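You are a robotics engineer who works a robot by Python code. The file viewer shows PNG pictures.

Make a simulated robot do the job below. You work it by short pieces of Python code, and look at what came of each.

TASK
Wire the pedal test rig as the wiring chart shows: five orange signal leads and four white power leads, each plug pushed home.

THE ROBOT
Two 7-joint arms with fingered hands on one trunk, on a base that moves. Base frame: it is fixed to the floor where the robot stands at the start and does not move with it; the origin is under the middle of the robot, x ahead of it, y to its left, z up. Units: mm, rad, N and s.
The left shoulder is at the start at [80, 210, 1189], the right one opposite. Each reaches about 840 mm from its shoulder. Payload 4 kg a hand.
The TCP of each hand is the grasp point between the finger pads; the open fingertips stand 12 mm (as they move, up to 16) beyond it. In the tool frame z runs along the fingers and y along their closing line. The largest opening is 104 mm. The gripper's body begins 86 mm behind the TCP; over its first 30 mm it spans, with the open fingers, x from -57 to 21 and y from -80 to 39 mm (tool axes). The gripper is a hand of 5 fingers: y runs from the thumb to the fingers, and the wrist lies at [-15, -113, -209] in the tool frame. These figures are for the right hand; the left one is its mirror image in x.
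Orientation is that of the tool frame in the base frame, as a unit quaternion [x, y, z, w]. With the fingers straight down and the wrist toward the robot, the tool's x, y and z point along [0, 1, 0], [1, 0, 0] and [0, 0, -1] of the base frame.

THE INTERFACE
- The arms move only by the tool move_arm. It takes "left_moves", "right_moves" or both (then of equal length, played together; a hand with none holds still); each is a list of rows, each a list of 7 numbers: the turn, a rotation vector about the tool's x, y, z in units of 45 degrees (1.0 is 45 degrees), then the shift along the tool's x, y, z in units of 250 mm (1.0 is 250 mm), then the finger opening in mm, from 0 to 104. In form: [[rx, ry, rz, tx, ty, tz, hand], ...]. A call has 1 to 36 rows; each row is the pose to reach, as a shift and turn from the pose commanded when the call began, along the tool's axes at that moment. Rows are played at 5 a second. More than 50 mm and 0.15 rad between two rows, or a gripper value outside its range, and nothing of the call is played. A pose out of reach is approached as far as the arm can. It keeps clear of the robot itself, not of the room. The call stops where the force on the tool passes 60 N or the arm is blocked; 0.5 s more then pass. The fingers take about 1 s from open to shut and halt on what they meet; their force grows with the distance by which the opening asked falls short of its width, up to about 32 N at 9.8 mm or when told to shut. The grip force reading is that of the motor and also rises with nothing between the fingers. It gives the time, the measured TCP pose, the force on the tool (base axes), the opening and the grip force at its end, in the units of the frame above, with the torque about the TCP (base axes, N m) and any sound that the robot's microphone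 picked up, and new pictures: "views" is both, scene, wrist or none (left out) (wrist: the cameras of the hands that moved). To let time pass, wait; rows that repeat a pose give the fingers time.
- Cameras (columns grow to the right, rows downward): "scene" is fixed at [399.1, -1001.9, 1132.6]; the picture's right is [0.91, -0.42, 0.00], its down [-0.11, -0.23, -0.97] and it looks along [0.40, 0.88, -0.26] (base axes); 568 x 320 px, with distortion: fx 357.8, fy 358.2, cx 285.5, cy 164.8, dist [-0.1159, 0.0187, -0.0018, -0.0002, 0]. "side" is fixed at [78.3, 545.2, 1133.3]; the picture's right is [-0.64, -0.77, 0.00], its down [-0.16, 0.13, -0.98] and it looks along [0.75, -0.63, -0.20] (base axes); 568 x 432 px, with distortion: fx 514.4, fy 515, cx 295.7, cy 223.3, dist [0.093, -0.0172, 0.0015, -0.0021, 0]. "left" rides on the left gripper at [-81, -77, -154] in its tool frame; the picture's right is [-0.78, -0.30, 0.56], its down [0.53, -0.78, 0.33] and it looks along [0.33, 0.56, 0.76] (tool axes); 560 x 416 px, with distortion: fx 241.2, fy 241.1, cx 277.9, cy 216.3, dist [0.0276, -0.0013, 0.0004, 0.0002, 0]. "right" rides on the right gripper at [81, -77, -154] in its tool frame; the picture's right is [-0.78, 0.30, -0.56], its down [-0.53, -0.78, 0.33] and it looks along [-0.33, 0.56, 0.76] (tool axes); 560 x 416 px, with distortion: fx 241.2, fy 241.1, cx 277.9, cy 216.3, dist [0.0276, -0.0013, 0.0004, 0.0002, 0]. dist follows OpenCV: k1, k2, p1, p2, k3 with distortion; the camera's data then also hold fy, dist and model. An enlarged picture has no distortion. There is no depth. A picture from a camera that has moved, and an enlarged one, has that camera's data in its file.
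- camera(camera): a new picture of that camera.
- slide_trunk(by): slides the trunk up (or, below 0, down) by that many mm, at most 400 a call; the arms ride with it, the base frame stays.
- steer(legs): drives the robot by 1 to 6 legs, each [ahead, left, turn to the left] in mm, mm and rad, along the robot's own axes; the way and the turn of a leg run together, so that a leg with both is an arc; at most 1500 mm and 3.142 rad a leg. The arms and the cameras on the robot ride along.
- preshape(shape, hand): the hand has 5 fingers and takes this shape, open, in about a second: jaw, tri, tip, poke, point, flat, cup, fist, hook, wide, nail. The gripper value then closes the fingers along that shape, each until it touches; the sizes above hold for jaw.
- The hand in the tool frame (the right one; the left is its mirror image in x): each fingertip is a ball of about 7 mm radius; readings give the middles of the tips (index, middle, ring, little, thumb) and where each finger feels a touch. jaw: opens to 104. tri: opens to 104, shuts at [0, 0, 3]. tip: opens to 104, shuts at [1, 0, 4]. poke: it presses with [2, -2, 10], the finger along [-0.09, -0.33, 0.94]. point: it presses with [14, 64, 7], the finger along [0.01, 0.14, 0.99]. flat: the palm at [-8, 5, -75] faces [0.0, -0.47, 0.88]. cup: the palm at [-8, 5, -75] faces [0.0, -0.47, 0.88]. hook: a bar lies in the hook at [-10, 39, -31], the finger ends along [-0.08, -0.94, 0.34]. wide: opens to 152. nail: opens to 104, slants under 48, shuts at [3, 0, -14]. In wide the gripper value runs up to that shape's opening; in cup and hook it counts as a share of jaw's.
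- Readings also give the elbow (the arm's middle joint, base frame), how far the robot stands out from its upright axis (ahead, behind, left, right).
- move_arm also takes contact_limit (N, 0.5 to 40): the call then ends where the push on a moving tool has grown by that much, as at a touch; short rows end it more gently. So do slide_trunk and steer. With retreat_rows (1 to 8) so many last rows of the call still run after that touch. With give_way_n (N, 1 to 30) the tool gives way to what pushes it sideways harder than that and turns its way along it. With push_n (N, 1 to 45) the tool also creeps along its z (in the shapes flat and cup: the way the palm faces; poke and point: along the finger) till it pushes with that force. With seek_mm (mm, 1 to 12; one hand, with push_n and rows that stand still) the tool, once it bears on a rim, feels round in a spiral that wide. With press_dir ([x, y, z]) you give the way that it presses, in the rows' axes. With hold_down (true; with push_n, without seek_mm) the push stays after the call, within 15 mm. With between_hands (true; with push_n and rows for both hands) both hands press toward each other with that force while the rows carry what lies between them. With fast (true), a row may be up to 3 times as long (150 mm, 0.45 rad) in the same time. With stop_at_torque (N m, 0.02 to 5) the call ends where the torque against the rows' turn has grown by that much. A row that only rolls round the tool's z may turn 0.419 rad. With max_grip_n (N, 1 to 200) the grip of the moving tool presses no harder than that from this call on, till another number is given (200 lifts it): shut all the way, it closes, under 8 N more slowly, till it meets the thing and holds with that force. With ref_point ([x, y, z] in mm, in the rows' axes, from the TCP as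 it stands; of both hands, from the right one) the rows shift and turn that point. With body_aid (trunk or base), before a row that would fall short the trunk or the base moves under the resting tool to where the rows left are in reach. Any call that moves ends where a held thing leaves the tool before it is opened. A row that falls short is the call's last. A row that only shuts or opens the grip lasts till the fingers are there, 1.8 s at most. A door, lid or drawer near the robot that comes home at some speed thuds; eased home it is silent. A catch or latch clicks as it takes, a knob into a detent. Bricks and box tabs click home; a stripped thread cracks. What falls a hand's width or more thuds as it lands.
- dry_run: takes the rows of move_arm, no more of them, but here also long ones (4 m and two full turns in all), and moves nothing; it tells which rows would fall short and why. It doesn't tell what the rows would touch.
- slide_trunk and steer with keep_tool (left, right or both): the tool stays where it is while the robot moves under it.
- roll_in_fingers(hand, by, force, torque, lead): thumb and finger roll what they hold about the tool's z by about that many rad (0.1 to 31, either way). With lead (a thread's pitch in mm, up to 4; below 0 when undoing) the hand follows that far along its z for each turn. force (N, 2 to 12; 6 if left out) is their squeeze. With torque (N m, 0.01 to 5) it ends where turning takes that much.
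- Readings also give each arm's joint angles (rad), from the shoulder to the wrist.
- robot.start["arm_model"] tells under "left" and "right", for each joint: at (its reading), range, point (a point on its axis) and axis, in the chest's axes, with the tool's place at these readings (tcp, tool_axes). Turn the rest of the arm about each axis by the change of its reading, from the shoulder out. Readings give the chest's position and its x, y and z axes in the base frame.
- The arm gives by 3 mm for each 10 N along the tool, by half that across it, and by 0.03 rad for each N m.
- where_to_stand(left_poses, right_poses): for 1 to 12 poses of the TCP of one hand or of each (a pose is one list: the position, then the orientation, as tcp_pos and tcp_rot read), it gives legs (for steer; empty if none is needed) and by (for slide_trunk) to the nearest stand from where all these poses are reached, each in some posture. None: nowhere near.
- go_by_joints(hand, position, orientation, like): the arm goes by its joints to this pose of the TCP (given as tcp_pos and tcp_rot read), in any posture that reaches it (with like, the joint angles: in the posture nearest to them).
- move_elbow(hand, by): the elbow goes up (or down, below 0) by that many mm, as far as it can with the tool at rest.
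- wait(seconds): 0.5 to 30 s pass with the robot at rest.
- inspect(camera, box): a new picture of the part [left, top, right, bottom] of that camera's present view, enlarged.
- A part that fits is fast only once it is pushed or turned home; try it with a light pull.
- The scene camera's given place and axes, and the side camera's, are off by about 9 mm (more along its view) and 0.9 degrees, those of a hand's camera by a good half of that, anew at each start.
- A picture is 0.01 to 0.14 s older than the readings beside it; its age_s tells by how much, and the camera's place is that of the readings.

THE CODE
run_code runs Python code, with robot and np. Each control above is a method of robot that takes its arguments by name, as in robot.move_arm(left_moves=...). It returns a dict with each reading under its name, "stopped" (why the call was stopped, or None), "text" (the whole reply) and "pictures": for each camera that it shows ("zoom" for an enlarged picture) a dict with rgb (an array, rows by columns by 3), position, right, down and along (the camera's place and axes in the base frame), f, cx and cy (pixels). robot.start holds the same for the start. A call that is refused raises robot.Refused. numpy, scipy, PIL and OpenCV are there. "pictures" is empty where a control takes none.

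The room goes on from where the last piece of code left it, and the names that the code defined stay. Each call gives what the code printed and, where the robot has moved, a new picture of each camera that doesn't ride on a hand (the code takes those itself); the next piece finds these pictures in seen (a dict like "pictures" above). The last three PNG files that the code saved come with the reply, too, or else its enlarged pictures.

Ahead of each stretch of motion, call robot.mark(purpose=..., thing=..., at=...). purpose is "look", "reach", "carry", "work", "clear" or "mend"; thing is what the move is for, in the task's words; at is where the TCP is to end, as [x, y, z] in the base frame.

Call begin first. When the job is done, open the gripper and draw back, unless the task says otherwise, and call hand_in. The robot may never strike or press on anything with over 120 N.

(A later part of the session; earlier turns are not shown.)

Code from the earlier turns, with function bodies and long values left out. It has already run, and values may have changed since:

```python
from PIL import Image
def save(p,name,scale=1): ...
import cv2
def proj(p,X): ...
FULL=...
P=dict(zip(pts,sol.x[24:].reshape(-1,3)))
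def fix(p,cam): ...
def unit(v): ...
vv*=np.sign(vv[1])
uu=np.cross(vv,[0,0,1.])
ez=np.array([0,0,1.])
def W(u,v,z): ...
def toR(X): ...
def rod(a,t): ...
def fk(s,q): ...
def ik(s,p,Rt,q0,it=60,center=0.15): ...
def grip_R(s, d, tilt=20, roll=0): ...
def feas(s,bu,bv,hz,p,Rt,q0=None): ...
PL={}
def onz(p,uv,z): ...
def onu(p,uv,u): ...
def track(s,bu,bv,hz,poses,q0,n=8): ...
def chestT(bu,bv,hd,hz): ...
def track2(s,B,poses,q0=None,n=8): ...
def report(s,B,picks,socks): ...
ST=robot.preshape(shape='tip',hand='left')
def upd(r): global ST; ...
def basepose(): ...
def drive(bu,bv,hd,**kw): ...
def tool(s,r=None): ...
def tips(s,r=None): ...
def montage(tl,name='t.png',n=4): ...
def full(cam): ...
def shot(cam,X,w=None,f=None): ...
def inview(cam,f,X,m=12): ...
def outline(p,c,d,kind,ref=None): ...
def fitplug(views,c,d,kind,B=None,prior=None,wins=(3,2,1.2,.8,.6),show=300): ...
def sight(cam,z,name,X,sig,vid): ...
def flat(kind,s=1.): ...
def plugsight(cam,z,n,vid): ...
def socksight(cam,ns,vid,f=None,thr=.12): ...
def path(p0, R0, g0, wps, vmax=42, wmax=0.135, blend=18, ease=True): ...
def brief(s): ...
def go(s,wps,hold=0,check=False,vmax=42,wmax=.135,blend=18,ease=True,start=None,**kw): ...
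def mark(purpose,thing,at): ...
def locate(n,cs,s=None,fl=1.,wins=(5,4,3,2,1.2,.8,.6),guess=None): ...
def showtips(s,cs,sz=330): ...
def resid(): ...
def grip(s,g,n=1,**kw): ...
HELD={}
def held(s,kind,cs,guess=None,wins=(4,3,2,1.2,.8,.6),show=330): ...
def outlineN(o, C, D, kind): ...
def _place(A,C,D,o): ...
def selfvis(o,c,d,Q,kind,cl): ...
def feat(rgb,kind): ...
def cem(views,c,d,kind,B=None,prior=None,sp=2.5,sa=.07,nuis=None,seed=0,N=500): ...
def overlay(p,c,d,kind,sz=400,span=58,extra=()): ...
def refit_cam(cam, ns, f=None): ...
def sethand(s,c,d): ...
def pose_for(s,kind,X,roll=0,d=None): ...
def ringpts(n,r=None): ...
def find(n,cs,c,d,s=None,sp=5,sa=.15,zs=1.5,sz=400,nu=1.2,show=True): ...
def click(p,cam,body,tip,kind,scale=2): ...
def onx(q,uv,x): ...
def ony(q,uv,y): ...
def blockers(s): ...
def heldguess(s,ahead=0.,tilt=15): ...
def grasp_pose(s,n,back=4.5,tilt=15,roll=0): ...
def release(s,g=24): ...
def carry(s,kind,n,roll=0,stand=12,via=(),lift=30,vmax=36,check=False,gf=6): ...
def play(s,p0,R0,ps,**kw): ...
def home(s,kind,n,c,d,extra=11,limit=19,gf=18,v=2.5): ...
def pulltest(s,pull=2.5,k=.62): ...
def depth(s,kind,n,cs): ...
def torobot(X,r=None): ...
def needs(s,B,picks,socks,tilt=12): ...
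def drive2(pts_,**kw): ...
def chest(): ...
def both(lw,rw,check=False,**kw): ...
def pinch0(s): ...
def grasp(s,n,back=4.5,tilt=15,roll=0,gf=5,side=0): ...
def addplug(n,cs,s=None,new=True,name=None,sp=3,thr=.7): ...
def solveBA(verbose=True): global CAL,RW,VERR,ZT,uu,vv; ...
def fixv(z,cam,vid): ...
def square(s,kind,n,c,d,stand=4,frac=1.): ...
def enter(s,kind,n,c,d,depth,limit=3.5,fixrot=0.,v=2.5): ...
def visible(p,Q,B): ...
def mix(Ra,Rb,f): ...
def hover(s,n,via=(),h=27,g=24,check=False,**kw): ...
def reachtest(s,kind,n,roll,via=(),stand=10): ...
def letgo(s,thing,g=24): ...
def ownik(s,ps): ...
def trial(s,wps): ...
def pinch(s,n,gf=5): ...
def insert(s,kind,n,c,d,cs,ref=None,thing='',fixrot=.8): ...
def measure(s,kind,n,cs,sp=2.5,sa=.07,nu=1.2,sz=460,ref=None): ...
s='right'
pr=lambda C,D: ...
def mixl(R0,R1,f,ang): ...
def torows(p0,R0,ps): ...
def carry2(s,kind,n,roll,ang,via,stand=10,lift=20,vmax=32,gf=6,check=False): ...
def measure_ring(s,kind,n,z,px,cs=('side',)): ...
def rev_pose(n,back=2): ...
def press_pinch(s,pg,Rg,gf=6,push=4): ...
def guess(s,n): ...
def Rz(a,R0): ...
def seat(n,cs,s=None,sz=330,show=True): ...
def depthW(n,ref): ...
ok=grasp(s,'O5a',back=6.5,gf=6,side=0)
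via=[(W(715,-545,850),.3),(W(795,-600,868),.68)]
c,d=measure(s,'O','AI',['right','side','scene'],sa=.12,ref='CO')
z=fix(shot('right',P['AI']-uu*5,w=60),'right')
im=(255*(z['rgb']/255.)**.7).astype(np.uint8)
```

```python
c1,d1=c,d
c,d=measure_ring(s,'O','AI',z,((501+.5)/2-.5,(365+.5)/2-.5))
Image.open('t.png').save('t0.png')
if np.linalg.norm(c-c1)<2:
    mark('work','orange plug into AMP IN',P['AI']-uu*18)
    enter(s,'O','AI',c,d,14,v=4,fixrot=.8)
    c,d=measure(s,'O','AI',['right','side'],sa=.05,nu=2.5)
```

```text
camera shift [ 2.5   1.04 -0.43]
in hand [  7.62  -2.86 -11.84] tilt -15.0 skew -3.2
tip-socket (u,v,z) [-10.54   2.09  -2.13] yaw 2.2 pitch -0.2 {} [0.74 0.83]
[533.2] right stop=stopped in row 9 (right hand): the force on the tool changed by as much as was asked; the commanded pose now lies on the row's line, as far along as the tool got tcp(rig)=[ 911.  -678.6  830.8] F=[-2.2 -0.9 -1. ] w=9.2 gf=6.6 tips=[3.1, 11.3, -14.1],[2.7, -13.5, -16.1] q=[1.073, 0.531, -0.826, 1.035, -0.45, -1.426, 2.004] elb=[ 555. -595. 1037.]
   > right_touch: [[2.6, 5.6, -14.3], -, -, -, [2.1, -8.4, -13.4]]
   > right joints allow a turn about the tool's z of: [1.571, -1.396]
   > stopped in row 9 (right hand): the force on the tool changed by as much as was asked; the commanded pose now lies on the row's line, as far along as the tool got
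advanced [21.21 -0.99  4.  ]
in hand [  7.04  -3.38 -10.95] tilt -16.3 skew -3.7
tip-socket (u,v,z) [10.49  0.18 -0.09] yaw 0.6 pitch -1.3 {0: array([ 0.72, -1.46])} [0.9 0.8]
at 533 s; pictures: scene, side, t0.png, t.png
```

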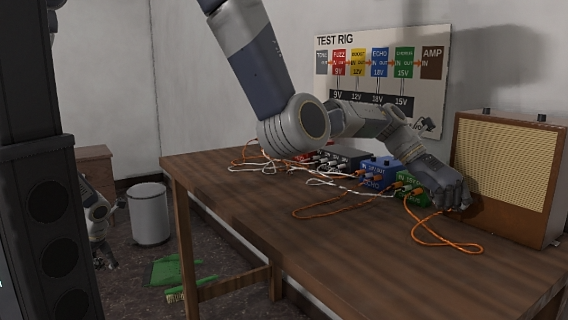

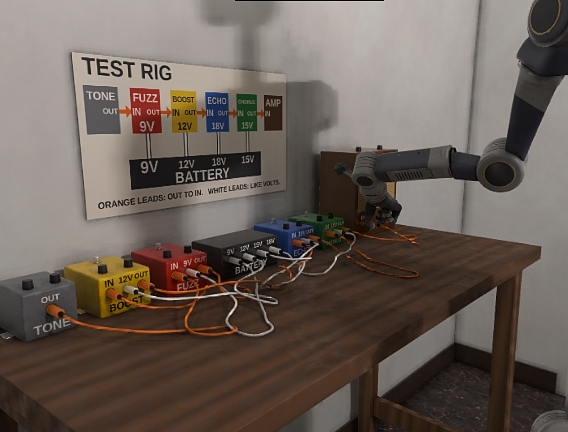

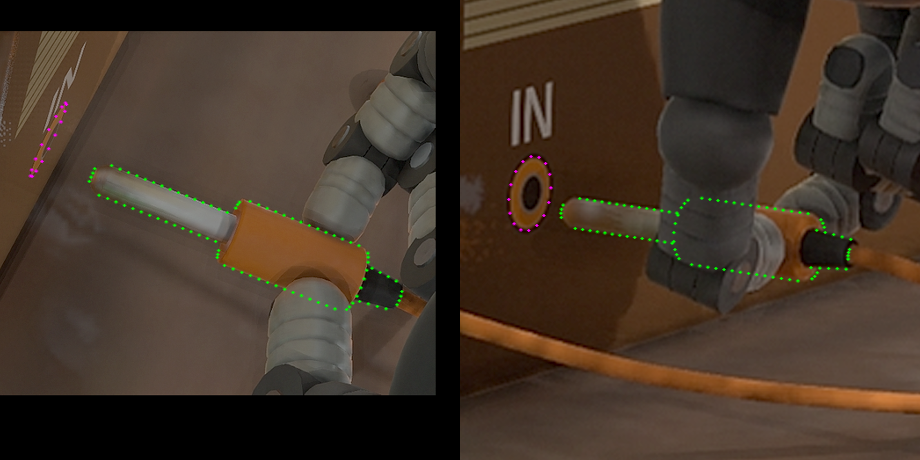

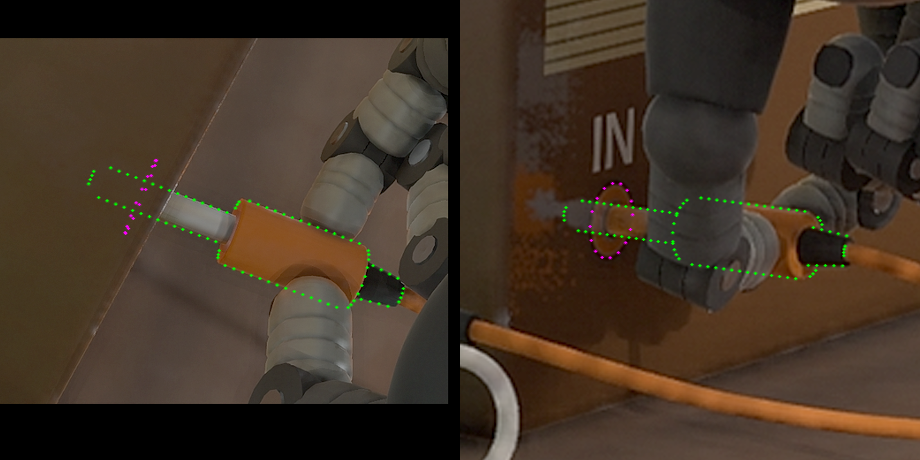

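```python
sn=home(s,'O','AI',c,d,extra=12,gf=18,v=3.2); print(sn)
print([toR(t-P['AI']).round(1) for t in tips(s)])
if sn:
    pulltest(s,pull=3,k=.74)
g_,t=seat('AI',['side','scene'],s,sz=460)
```

```text
lateral [-0.    0.31 -1.05] remaining 19.5
[535.7] right stop=None tcp(rig)=[ 932.7 -678.6  829.4] F=[-16.8   1.8   2.4] w=7.9 gf=18.6 tips=[3.4, 9.5, -14.3],[0.8, -11.0, -15.7] q=[0.984, 0.621, -0.792, 0.885, -0.403, -1.393, 2.04] elb=[ 583. -592. 1052.]
   > right_touch: [[2.7, 6.5, -12.7], -, -, -, [0.0, -8.2, -15.2]]
   > right joints allow a turn about the tool's z of: [1.047, -1.92]
   > heard: snap
advanced [21.67 -0.05 -1.4 ]
True
[array([-16.9, -12.5,   3.6]), array([-39.7,   7. ,  41. ]), array([-56. ,   9.9,  42.6]), array([-69.6,  12.1,  45.1]), array([-18.6,   8. ,   1.3])]
[536.9] right stop=None tcp(rig)=[ 931.5 -677.8  829.3] F=[ 4.  -0.2 -0.7] w=7.0 gf=18.1 tips=[3.4, 9.5, -14.3],[1.0, -12.8, -14.6] q=[1.016, 0.588, -0.798, 0.948, -0.424, -1.401, 2.021] elb=[ 573. -592. 1044.]
   > right_touch: [[2.5, 5.6, -12.8], -, -, -, [1.9, -7.9, -14.0]]
   > right joints allow a turn about the tool's z of: [1.222, -1.92]
AI gap -0.09 [-0.02  0.05] [0.83 0.41]
at 537 s; pictures: scene, side, t.png
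```

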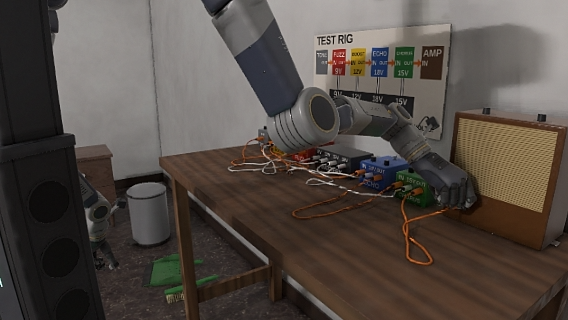

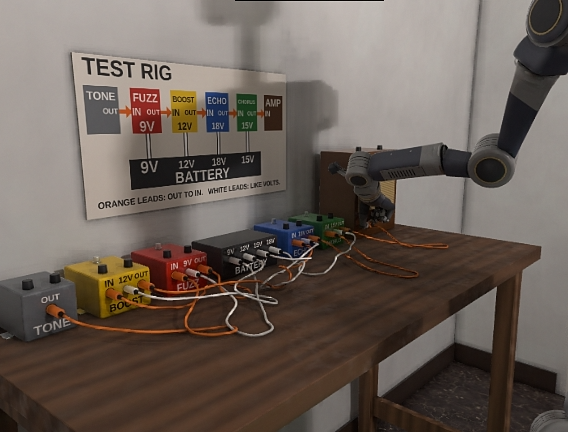

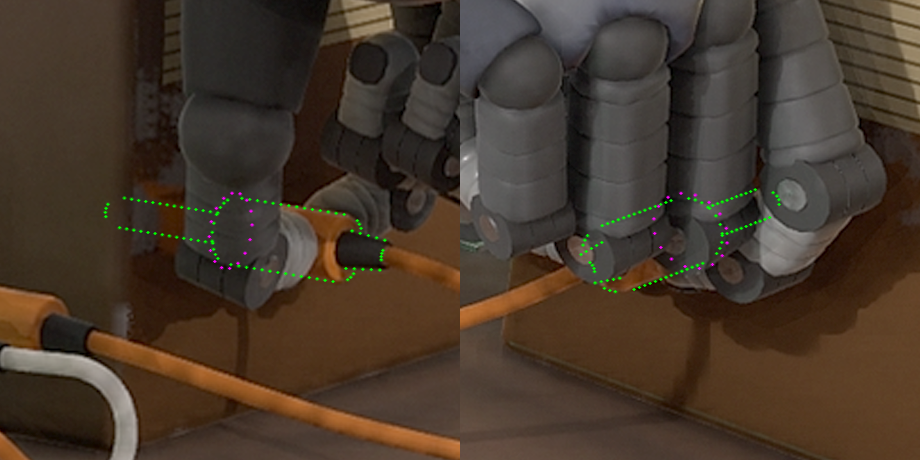

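```python
Rend=grip_R(s,unit(uu*np.cos(np.radians(45))+vv*np.sin(np.radians(45))),15,-5); Xend=W(760,-580,1010)
p,Rt=tool(s); A=(p-Rt[:,2]*32-uu*8,Rt,24)
wps=[A,(W(850,-635,915),mix(Rt,Rend,.35),45),(Xend,Rend,70)]
ps=path(p,Rt,0,wps,45,.14,10); r=robot.dry_run(right_moves=torows(p,Rt,ps)); print(r['text'][:300])
if 'every row is in reach' in r['text']:
    A=letgo(s,'orange plug in AMP IN',g=24); wps[0]=(A[0]-uu*4,A[1],24)
    mark('clear','finished rig',Xend)
    go(s,wps,blend=10)
    T=[]
    for n in ['TO','BI','BP','BO','FI','FP','FO','V9','V12','V15','V18','EI','EP','EO','CI','CP','CO','AI']:
        T+=seat(n,['side','scene'],s,sz=230,show=False)[1]
    montage(T,n=6)
```

```text
every row is in reach
right fingertips at the last pose, as now bent (base frame): [[847.0, -458.0, 1023.0], [826.0, -472.0, 1065.0], [815.0, -485.0, 1066.0], [806.0, -495.0, 1069.0], [828.0, -446.0, 1026.0]]
[539.2] right stop=None tcp(rig)=[ 930.5 -676.6  830.2] F=[0.9 0.3 0.3] w=24.7 gf=0.1 tips=[2.1, 20.7, -13.9],[1.3, -20.2, -14.8] q=[1.014, 0.59, -0.798, 0.946, -0.424, -1.403, 2.019] elb=[ 573. -593. 1041.]
   > right joints allow a turn about the tool's z of: [1.222, -1.92]
[542.2] right stop=None tcp(rig)=[ 755.6 -579.6 1008.9] F=[ 0.3  0.1 -0.2] w=70.4 gf=0.1 tips=[0.4, 41.9, 3.1],[0.1, -43.0, 2.3] q=[1.511, 0.073, -0.738, 2.25, -0.075, -1.707, 0.649] elb=[ 435. -526. 1000.]
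   > right joints allow a turn about the tool's z of: [0.349, -4.363]
TO gap 0.7 [ 0.13 -0.14] [1.17 1.06]
BI gap -0.07 [ 0.06 -0.07] [0.64 0.76]
BP gap 0.12 [0.06 0.36] [1.67 1.14]
BO gap -0.06 [-0.14 -0.01] [0.85 0.64]
FI gap 0.93 [-0.16  0.23] [0.64 0.61]
FP gap 0.12 [-0.07 -0.12] [1.69 1.26]
FO gap -0.15 [0.07 0.03] [1.14 0.75]
V9 gap -0.24 [ 0.17 -0.21] [1.56 1.57]
V12 gap -0.04 [ 0.31 -0.5 ] [1.48 1.55]
V15 gap -0.12 [ 0.23 -0.11] [1.56 1.44]
V18 gap 0.38 [-0.1 -0.8] [1.51 1.39]
EI gap 0.02 [ 0.08 -0.06] [1.38 1.33]
EP gap 0.01 [0.2  0.02] [1.34 1.49]
EO gap 0.02 [-0.05  0.09] [1.1  1.44]
CI gap 0.05 [ 0.14 -0.06] [1.02 1.3 ]
CP gap -0.05 [-0.02  0.53] [1.33 1.64]
CO gap -0.06 [ 0.04 -0.05] [0.8 1.1]
AI gap 0.13 [0.07 0.15] [0.88 1.  ]
at 542 s; pictures: scene, side, t.png
```

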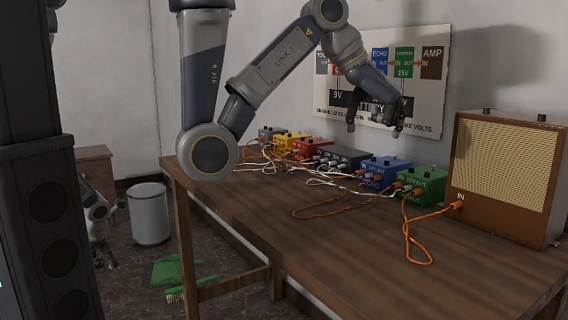

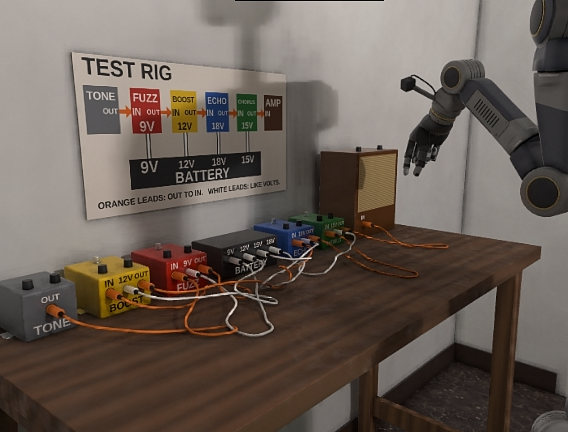

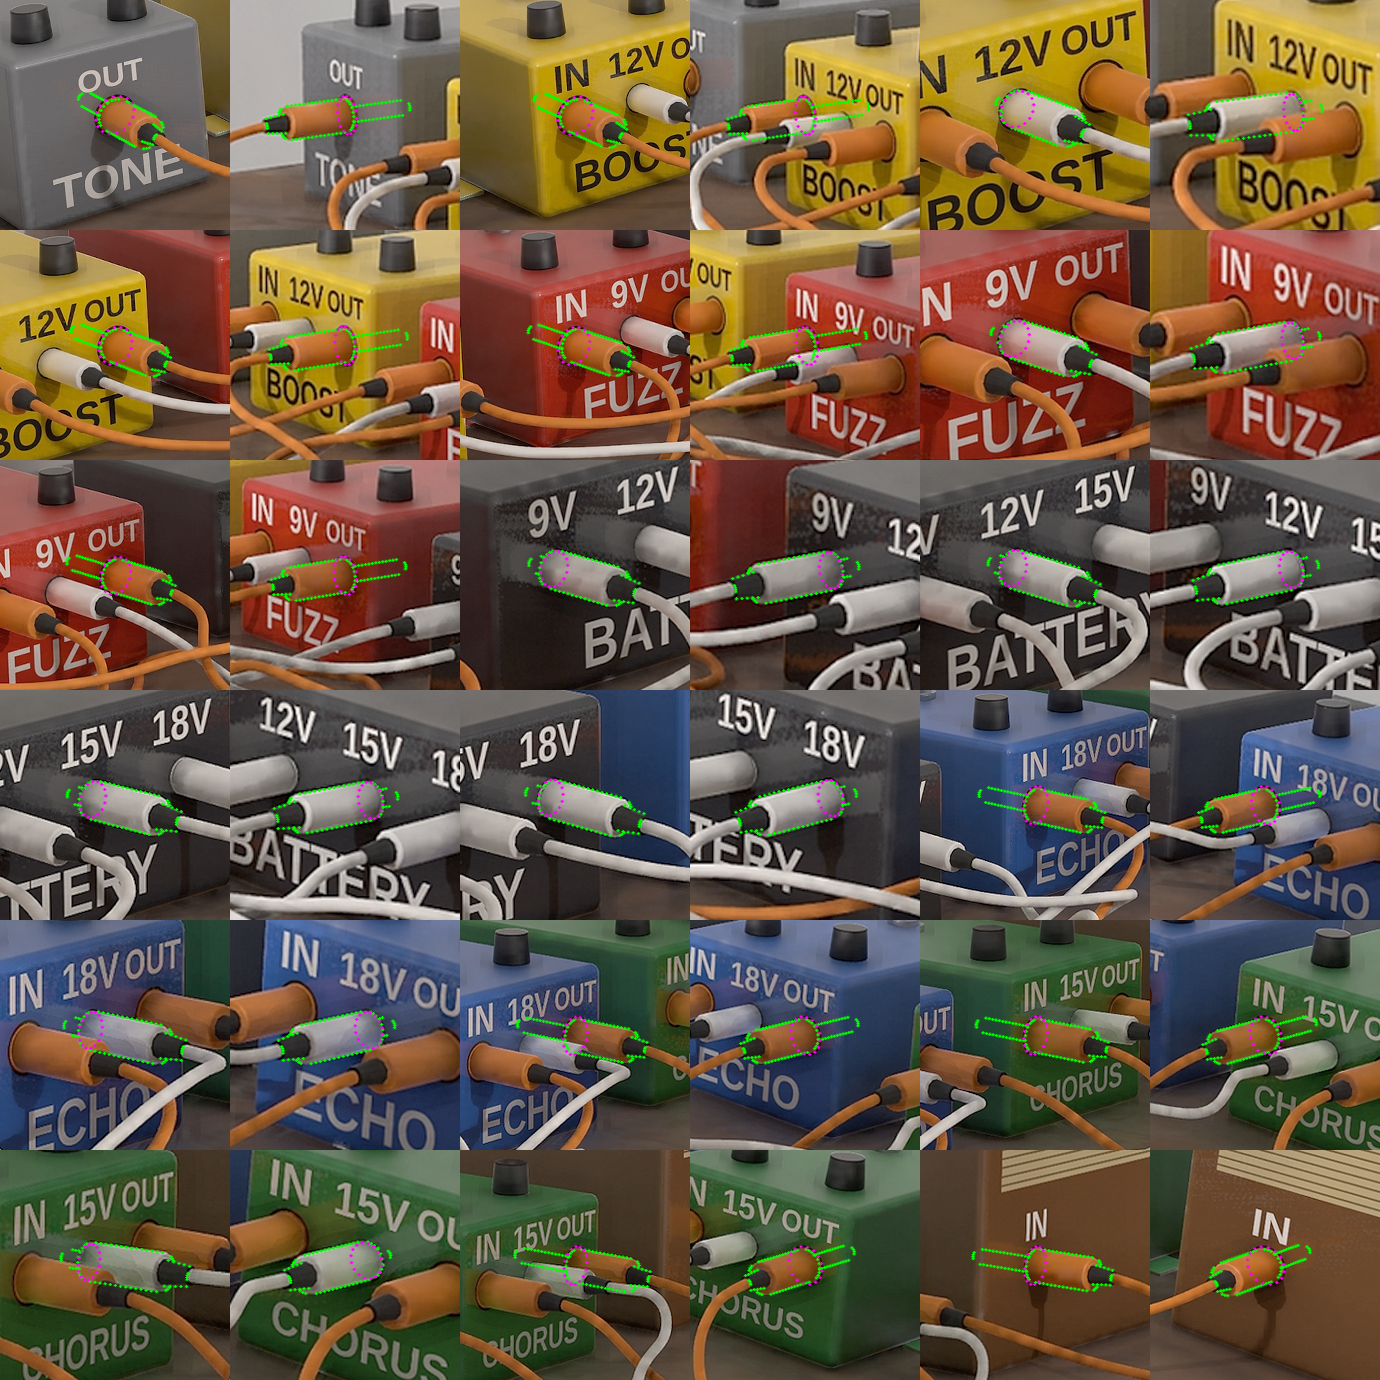

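```python
def tile(cam,n,sz=450,span=52,gap=0,ov=True):
    c=P[n]-uu*(14+gap); z=fix(shot(cam,P[n]-uu*18,w=(48 if cam=='side' else 30)),cam)
    k=z['f']/((c-z['position'])@z['along']); m=proj(z,P[n]-uu*18); sc_=sz/(k*span); M=np.array([[sc_,0,sz/2-sc_*m[0]],[0,sc_,sz/2-sc_*m[1]]])
    im=(255*(cv2.warpAffine(z['rgb'],M,(sz,sz),flags=cv2.INTER_CUBIC)/255.)**.75).astype(np.uint8)
    th=np.linspace(0,2*np.pi,24,endpoint=False); circ=lambda u,r:P[n]-uu*u+r*(np.cos(th)[:,None]*vv+np.sin(th)[:,None]*ez)
    if ov:
        for Qs,col in ((circ(0,7),(0,255,255)),(circ(28,7),(0,255,0))):
            for q_ in proj(z,Qs)@M[:,:2].T+M[:,2]: cv2.circle(im,(int(q_[0]*16),int(q_[1]*16)),14,col,-1,cv2.LINE_AA,4)
    return im
montage([tile('side',n) for n in ('TO','FI','FO')]+[tile('scene',n) for n in ('TO','FI','FO')],n=3)
Image.open('t.png').save('t0.png')
montage([tile('side',n) for n in ('BI','BO','EI')]+[tile('scene',n) for n in ('BI','BO','EI')],n=3)
```

```text
at 542 s; pictures: t0.png, t.png
```

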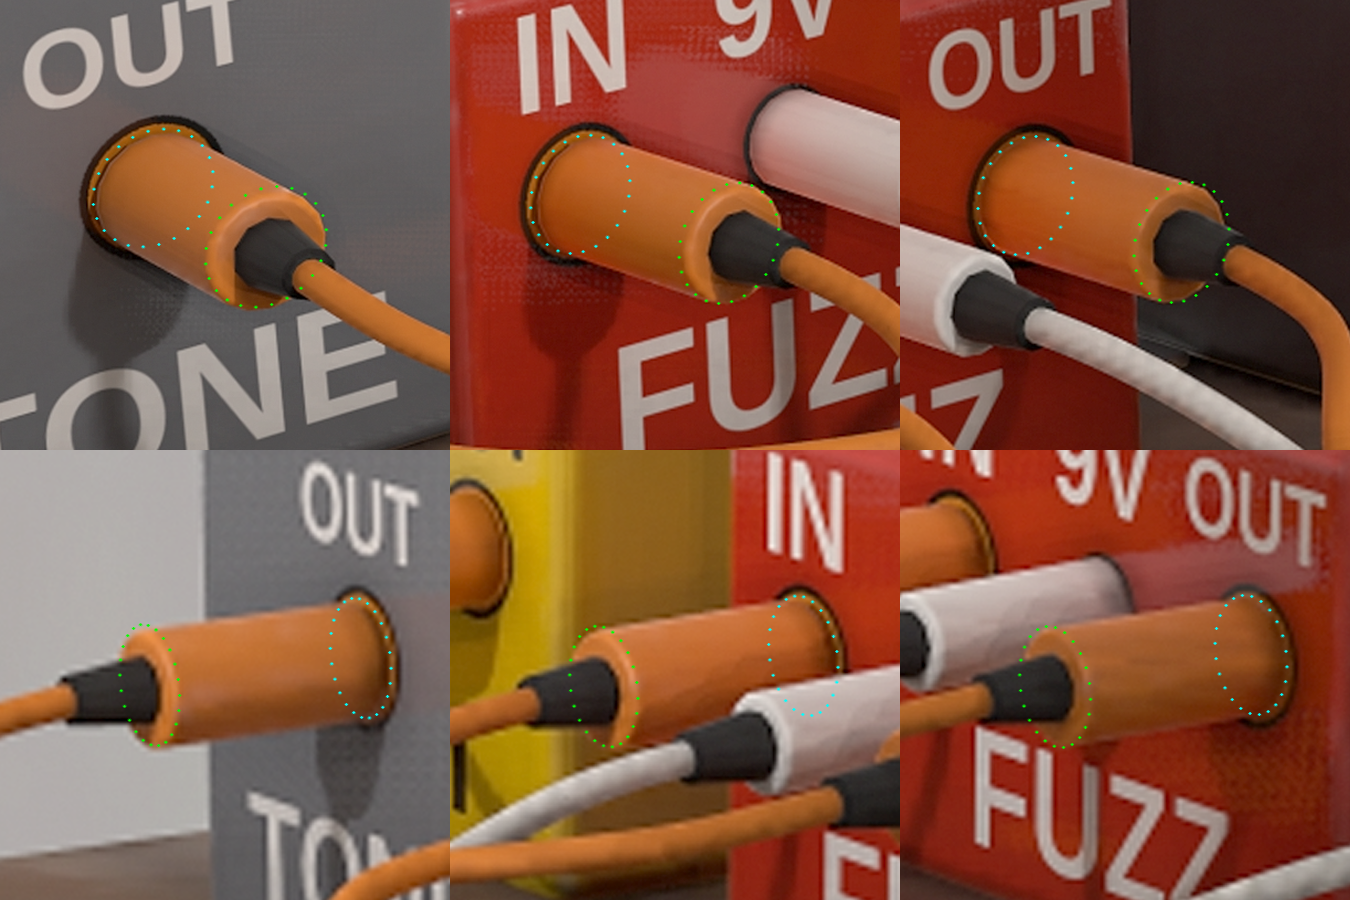

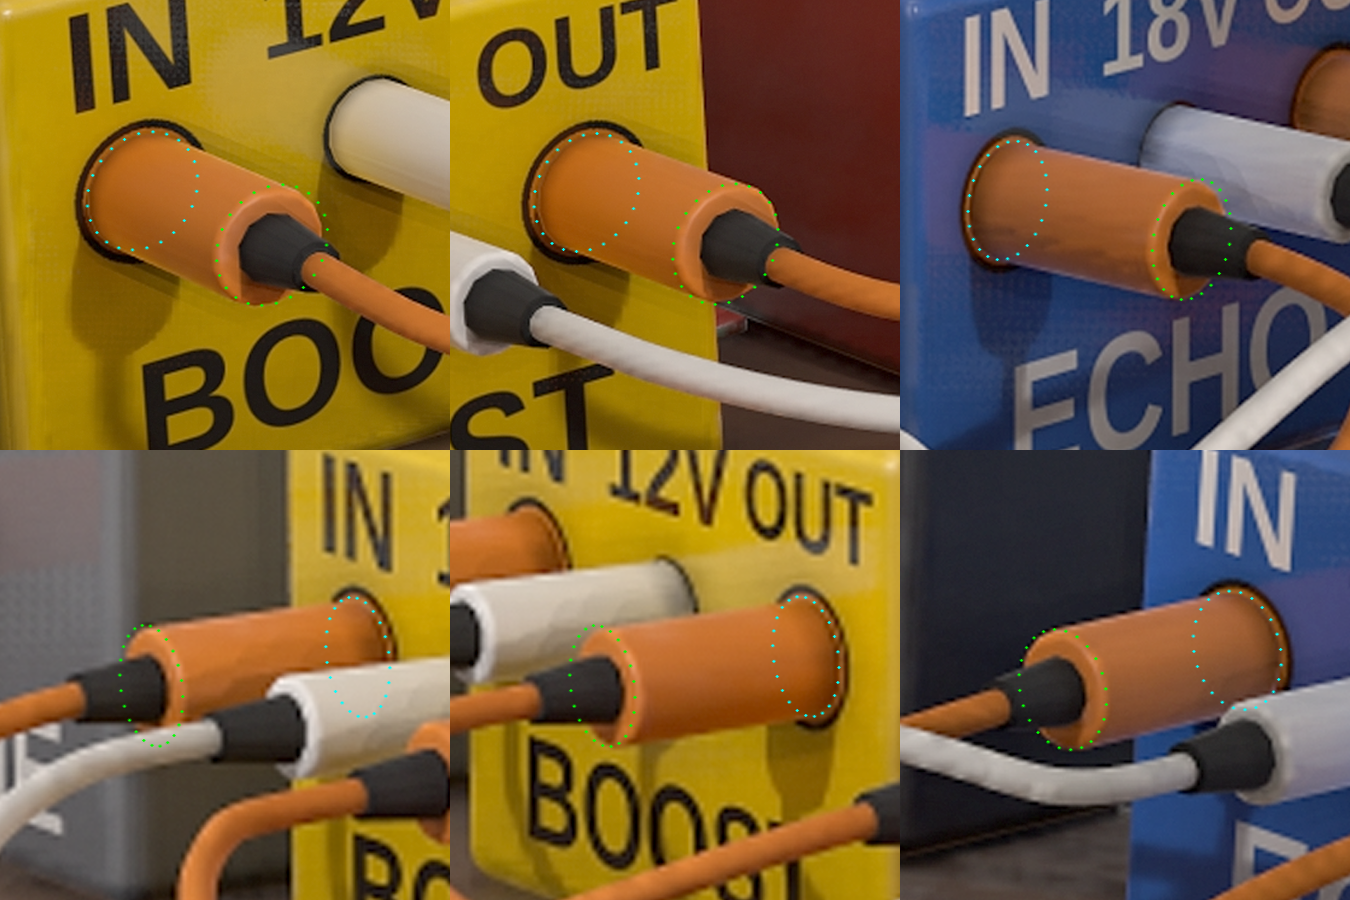

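```python
for B in [(284,-90,36.4,110),(284,-90,50,110),(290,-40,45,110),(290,0,40,110),(300,-20,50,110),(284,-90,55,40)]:
    needs('right',B,[],[('TO',-15),('TO',0),('TO',-28),('FI',22),('FI',26)],15)
sc=fix(FULL['scene'],'scene')
for nm,px in (('dustpan',(165,285)),('dustpan2',(200,262)),('brush',(170,298)),('brush2',(215,278)),('bin',(150,246)),('rug corner',(40,250)),('rug corner2',(38,318)),('cabinet leg',(68,236))):
    print(nm,toR(onz(sc,np.array(px,float),0)).round(0))
print(ST['stands out'] if 'stands out' in ST else [k for k in ST])
print(toR(ST['left_tcp_pos']))
```

```text
(284, -90, 36.4, 110) TO-15:-3.84 TO0:-6.29 TO-28:-2.94 FI22:-4.99 FI26:-5.12
(284, -90, 50, 110) TO-15:-0.88 TO0:-4.72 TO-28:0.38 FI22:-5.05 FI26:-5.14
(290, -40, 45, 110) TO-15:0.25 TO0:-2.20 TO-28:0.42 FI22:-4.69 FI26:-4.78
(290, 0, 40, 110) TO-15:0.37 TO0:-0.48 TO-28:0.45 FI22:-4.52 FI26:-4.61
(300, -20, 50, 110) TO-15:0.41 TO0:0.04 TO-28:0.45 FI22:-4.51 FI26:-4.58
(284, -90, 55, 40) TO-15:0.32 TO0:-0.77 TO-28:0.37 FI22:-4.89 FI26:-4.93
dustpan [596. 664.   0.]
dustpan2 [845. 790.   0.]
brush [585. 536.   0.]
brush2 [854. 584.   0.]
bin [ 636. 1153.    0.]
rug corner [ -18. 1469.    0.]
rug corner2 [-23. 696.   0.]
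cabinet leg [ 161. 1602.    0.]
[332.0, 270.0, 361.0, 499.0]
[293.06 -14.33 547.8 ]
at 542 s; pictures: none, as the robot has not moved
```

```python
for B in [(275,60,30,110),(275,100,30,110),(270,130,35,110),(275,80,45,110),(275,60,40,50),(280,30,55,60),(270,120,45,60)]:
    needs('right',B,[],[('TO',-15),('TO',-25),('FI',22),('FI',26)],15)
for B in [(300,-200,-20,110),(300,-150,-25,110),(290,-200,-10,110)]:
    needs('left',B,[],[('TO',15),('TO',25),('FI',24)],15)
```

```text
(275, 60, 30, 110) TO-15:0.24 TO-25:0.52 FI22:0.36 FI26:-4.70
(275, 100, 30, 110) TO-15:0.50 TO-25:0.57 FI22:0.36 FI26:-4.68
(270, 130, 35, 110) TO-15:0.47 TO-25:0.53 FI22:0.37 FI26:0.36
(275, 80, 45, 110) TO-15:0.42 TO-25:0.49 FI22:0.29 FI26:0.28
(275, 60, 40, 50) TO-15:0.29 TO-25:0.35 FI22:0.15 FI26:0.14
(280, 30, 55, 60) TO-15:0.24 TO-25:0.31 FI22:0.15 FI26:0.13
(270, 120, 45, 60) TO-15:0.27 TO-25:0.34 FI22:0.28 FI26:0.25
(300, -200, -20, 110) TO15:0.88 TO25:0.82 FI24:0.64
(300, -150, -25, 110) TO15:0.82 TO25:0.76 FI24:0.60
(290, -200, -10, 110) TO15:0.71 TO25:0.65 FI24:0.70
at 542 s; pictures: none, as the robot has not moved
```

```python
B4=(277,62,31)
needs('right',B4+(110,),[],[('TO',-22),('TO',-26),('FI',20),('FI',22),('FI',24)],15)
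x,y,t=basepose(); T4=W(B4[0],B4[1],0); t4=np.arctan2(uu[1],uu[0])+np.radians(B4[2]); Q=rod(ez,t4-t)
mv=lambda X:T4+Q@(np.array(X,float)-[x,y,0])
cam=fix(FULL['side'],'side')['position']; print('side cam',toR(cam))
c0,Rc=chest(); q=np.array(ST['left_joint angles']); _,e,mg,pts_=ik('left',*fk('left',q)[:2],q,it=1)
for X in pts_:
    Y=mv(c0+Rc@X); print(toR(Y).round(0),[round(float(np.linalg.norm(np.cross(Y-cam,unit(P[n]-cam))))) for n in ('TO','FI')])
print('right tcp after',toR(mv(tool(s)[0])))
```

```text
(277, 62, 31, 110) TO-22:0.51 TO-26:0.53 FI20:0.34 FI22:0.33 FI24:-4.63
side cam [ 166.72  520.88 1136.43]
[ 229.  283. 1372.] [334, 321]
[ 230.  283. 1302.] [282, 265]
[ 213.  273. 1214.] [241, 216]
[ 161.  237. 1012.] [276, 245]
[214. 287. 946.] [239, 209]
[298. 371. 781.] [290, 287]
[292. 392. 714.] [351, 353]
right tcp after [ 765.9  -149.61 1008.9 ]
at 542 s; pictures: none, as the robot has not moved
```

```python
mark('mend','orange plug in FUZZ IN, 1 mm short',P['FI']-uu*19)
drive2([B4])
def seated_pose(n,roll,back=5,tilt=17,gap=.9):
    Rg=grip_R(s,uu,tilt,roll); X=P[n]-uu*(14+gap+back)+Rg[:,2]*1.2
    return X-Rg@(pinch0(s)+[0,-.8,0]),Rg
pg,Rg=seated_pose('FI',22)
p,Rt=tool(s)
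wps=[(W(850,-60,925),mix(Rt,Rg,.75),30),(pg-Rg[:,2]*32-uu*6,Rg,20)]
trial(s,wps+[(pg,Rg,20),(pg+uu*12,Rg,20)])
```

```text
drive None [278.56  65.39   0.  ] 31.4
10 every row is in reach

own ik [ 0.21  0.68 -0.37  0.54 -0.75 -1.62  2.34] 0.0 0.39 elbow [ 624.  -19. 1059.] wrist [867. 133. 969.]
at 545 s; pictures: scene, side
```

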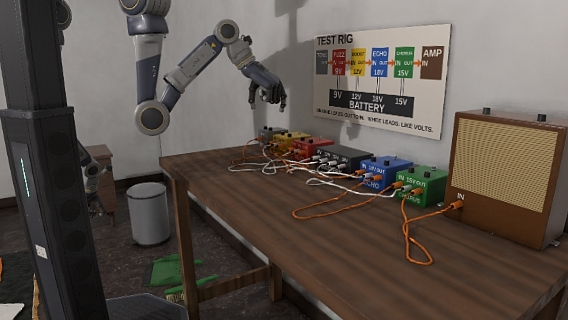

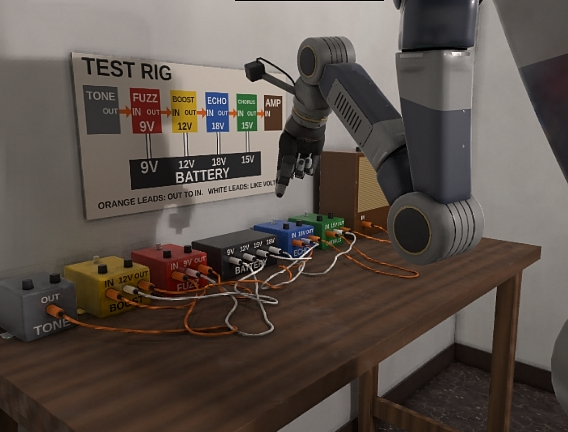

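```python
go(s,wps,blend=12,hold=1)
def handoff(n,gap=.9):
    kind='O'; cr=P[n]-uu*(14+gap); z=fix(shot(s,cr),s); dep=unit(cr-z['position'])
    c2,d2,_,per=cem([z],cr,uu,kind,B=blockers(s),sp=2.5,sa=.012,prior=lambda C,D:(((C-cr)@dep)/.5)**2); print('seen by hand camera, offset',toR(c2-cr),per)
    return c2-cr,overlay(z,c2,d2,kind,460,span=68)
off,t=handoff('FI'); montage([t],n=1)
save(shot('side',P['FI']-uu*20+ez*20,w=130),'a.png',1.4); save(shot('scene',P['FI']-uu*20+ez*20,w=70),'b.png',1.4)
```

```text
[547.2] right stop=None tcp(rig)=[913.1 -37.8 857.7] F=[-0.6 -0.7  1. ] w=19.4 gf=0.1 tips=[3.6, 15.3, -14.7],[1.8, -16.7, -16.4] q=[0.424, 0.625, -0.846, 0.864, -0.475, -1.852, 2.339] elb=[ 625.  -70. 1050.]
   > right joints allow a turn about the tool's z of: [0.873, -5.411]
seen by hand camera, offset [-1.   -0.04  0.11] [1.13]
at 547 s; pictures: scene, side, t.png, a.png, b.png
```

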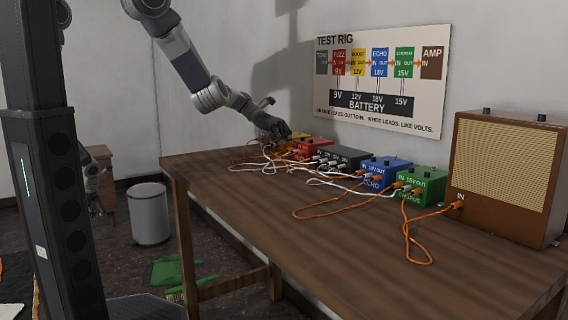

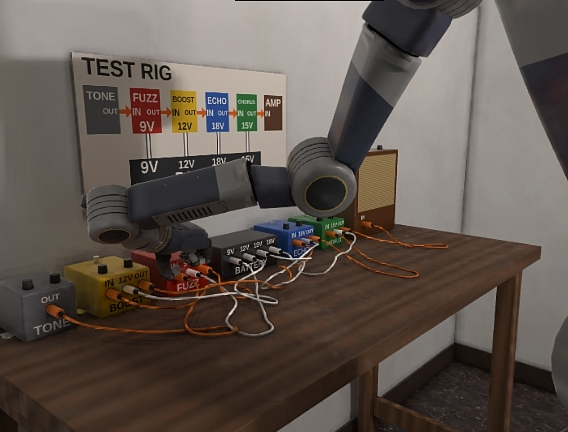

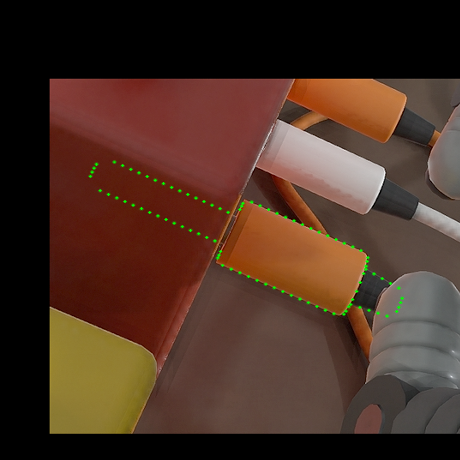

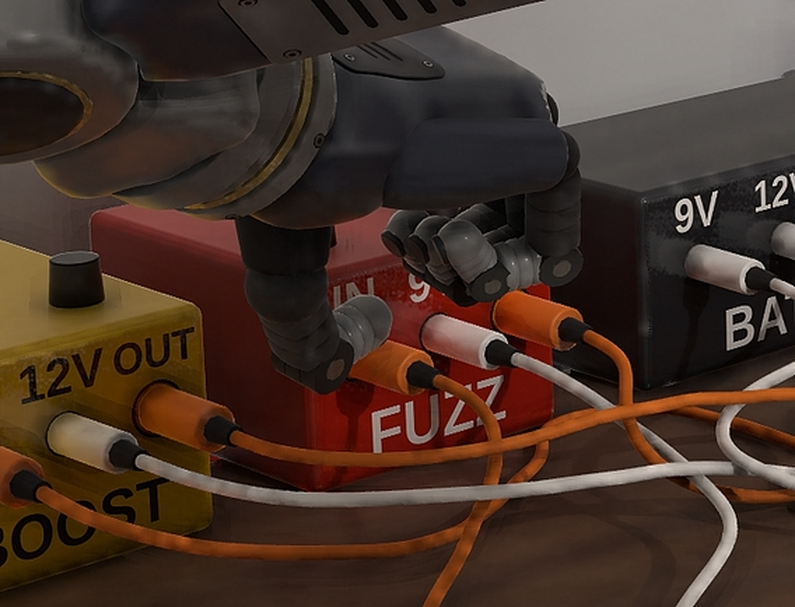

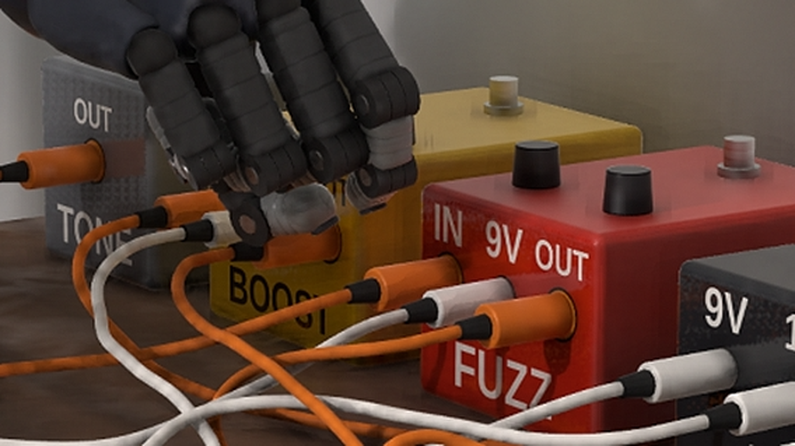

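```python
pg2=pg+off*[1,1,1]-Rg[:,1]*.6
go(s,[(pg2-Rg[:,2]*17,Rg,23),(pg2,Rg,23)],vmax=5,ease=False,blend=2,contact_limit=4,hold=1)
print(toR(tool(s)[0]-pg2))
p,Rt=tool(s); HELD[s]=(Rt.T@(P['FI']-uu*15-p),Rt.T@uu)
c,d=measure(s,'O','FI',['right','side','scene'],sa=.03,ref='FP')
```

```text
[549.5] right stop=None tcp(rig)=[930.7 -44.  829.5] F=[-0.3  0.5  0.6] w=22.6 gf=0.1 tips=[1.9, 17.7, -13.4],[2.2, -18.9, -15.5] q=[0.36, 0.675, -0.813, 0.663, -0.44, -1.731, 2.405] elb=[ 637.  -57. 1056.]
   > right joints allow a turn about the tool's z of: [0.698, -5.061]
[ 1.59  0.73 -0.05]
ref FP [-3.36  0.24  0.56] [1.13]
in hand [  7.35  -0.95 -12.44] tilt -14.6 skew -1.6
tip-socket (u,v,z) [29.4   2.53  1.64] yaw 2.6 pitch 1.5 {0: array([-1.36, -0.68])} [0.92 0.69 0.81]
at 549 s; pictures: scene, side, t.png
```

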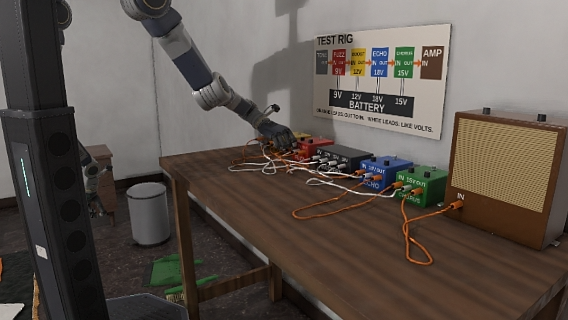

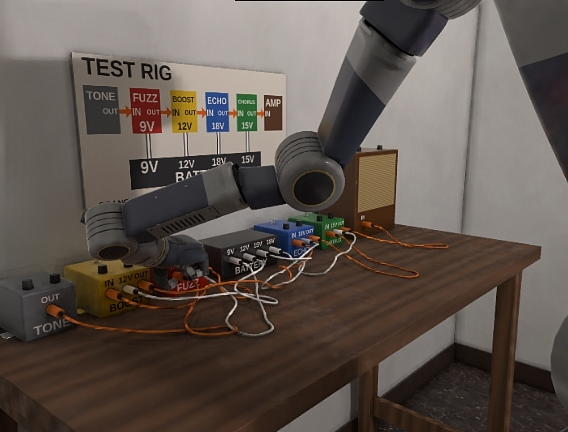

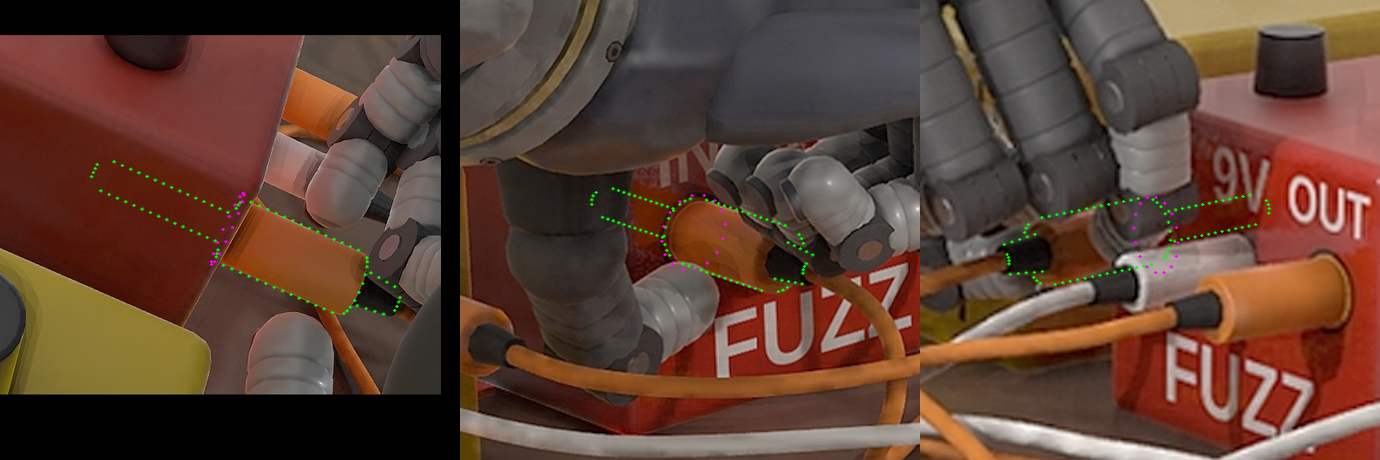

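```python
mark('work','orange plug in FUZZ IN, pressed home',P['FI']-uu*18)
grip(s,0,n=2,max_grip_n=17)
p,Rt=tool(s)
play(s,p,Rt,path(p,Rt,0,[(p+uu*12.5,Rt,0)],vmax=2.5,ease=False),contact_limit=19); print('snap' in ST['text'])
im1=tile('side','FI'); im2=tile('scene','FI'); montage([im1,im2],n=2)
save(shot('right',P['FI']-uu*12,w=90),'a.png',1.4)
```

```text
[551.2] right stop=None tcp(rig)=[930.6 -44.3 829.8] F=[ 0.3 -2.4  0.7] w=8.0 gf=17.2 tips=[2.5, 9.3, -13.8],[3.1, -11.9, -16.6] q=[0.36, 0.675, -0.813, 0.663, -0.44, -1.731, 2.405] elb=[ 637.  -57. 1059.]
   > right_touch: [[2.9, 5.4, -13.1], -, -, -, [1.8, -6.9, -14.3]]
   > right joints allow a turn about the tool's z of: [0.698, -5.061]
[552.7] right stop=None tcp(rig)=[935.7 -43.8 830.8] F=[-16.5  -2.    2.5] w=8.1 gf=16.8 tips=[2.5, 9.3, -13.8],[0.3, -12.0, -16.4] q=[0.326, 0.714, -0.798, 0.583, -0.422, -1.707, 2.421] elb=[ 645.  -48. 1065.]
   > right_touch: [[3.0, 7.1, -13.3], -, -, -, [0.4, -6.7, -15.2]]
   > right joints allow a turn about the tool's z of: [0.524, -4.538]
False
at 553 s; pictures: scene, side, t.png, a.png
```

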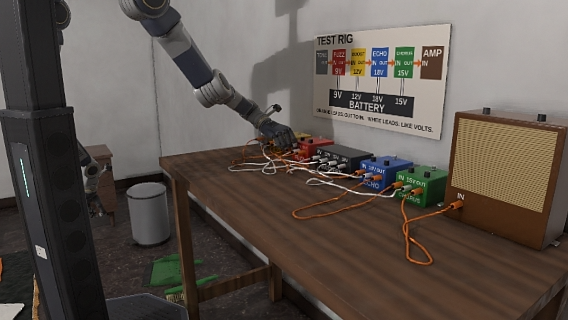

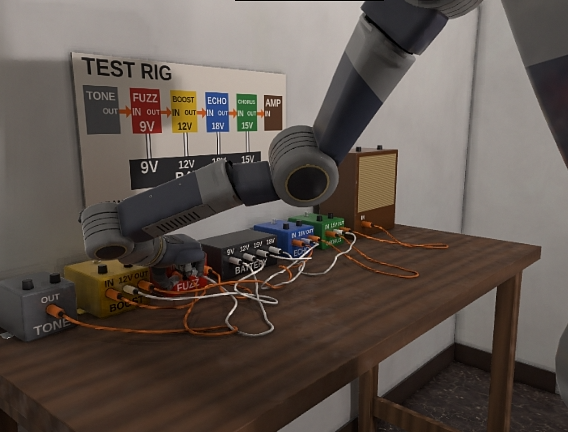

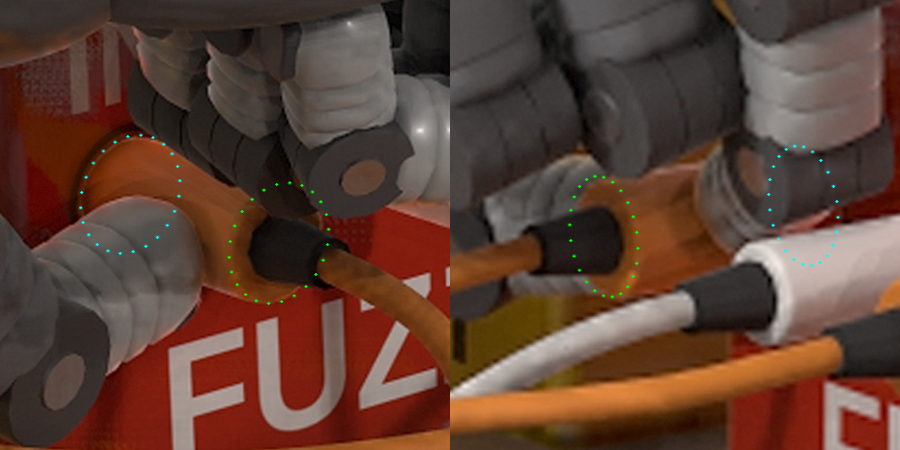

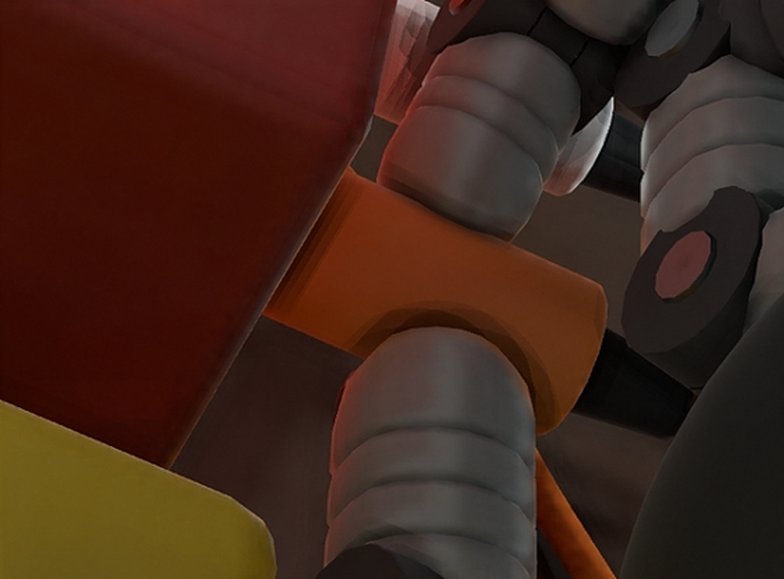

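```python
pulltest(s,pull=3,k=.73)
im3=tile('side','FI'); im4=tile('scene','FI'); montage([im1,im2,im3,im4],n=2)
```

```text
[553.9] right stop=None tcp(rig)=[931.9 -44.6 830.7] F=[ 7.1 -2.6  1.1] w=7.5 gf=16.6 tips=[4.1, 10.5, -14.0],[3.2, -11.7, -16.5] q=[0.368, 0.688, -0.857, 0.66, -0.407, -1.737, 2.423] elb=[ 641.  -58. 1060.]
   > right_touch: [[3.8, 6.4, -13.1], -, -, -, [2.7, -7.2, -15.0]]
   > right joints allow a turn about the tool's z of: [0.698, -5.061]
at 554 s; pictures: scene, side, t.png
```

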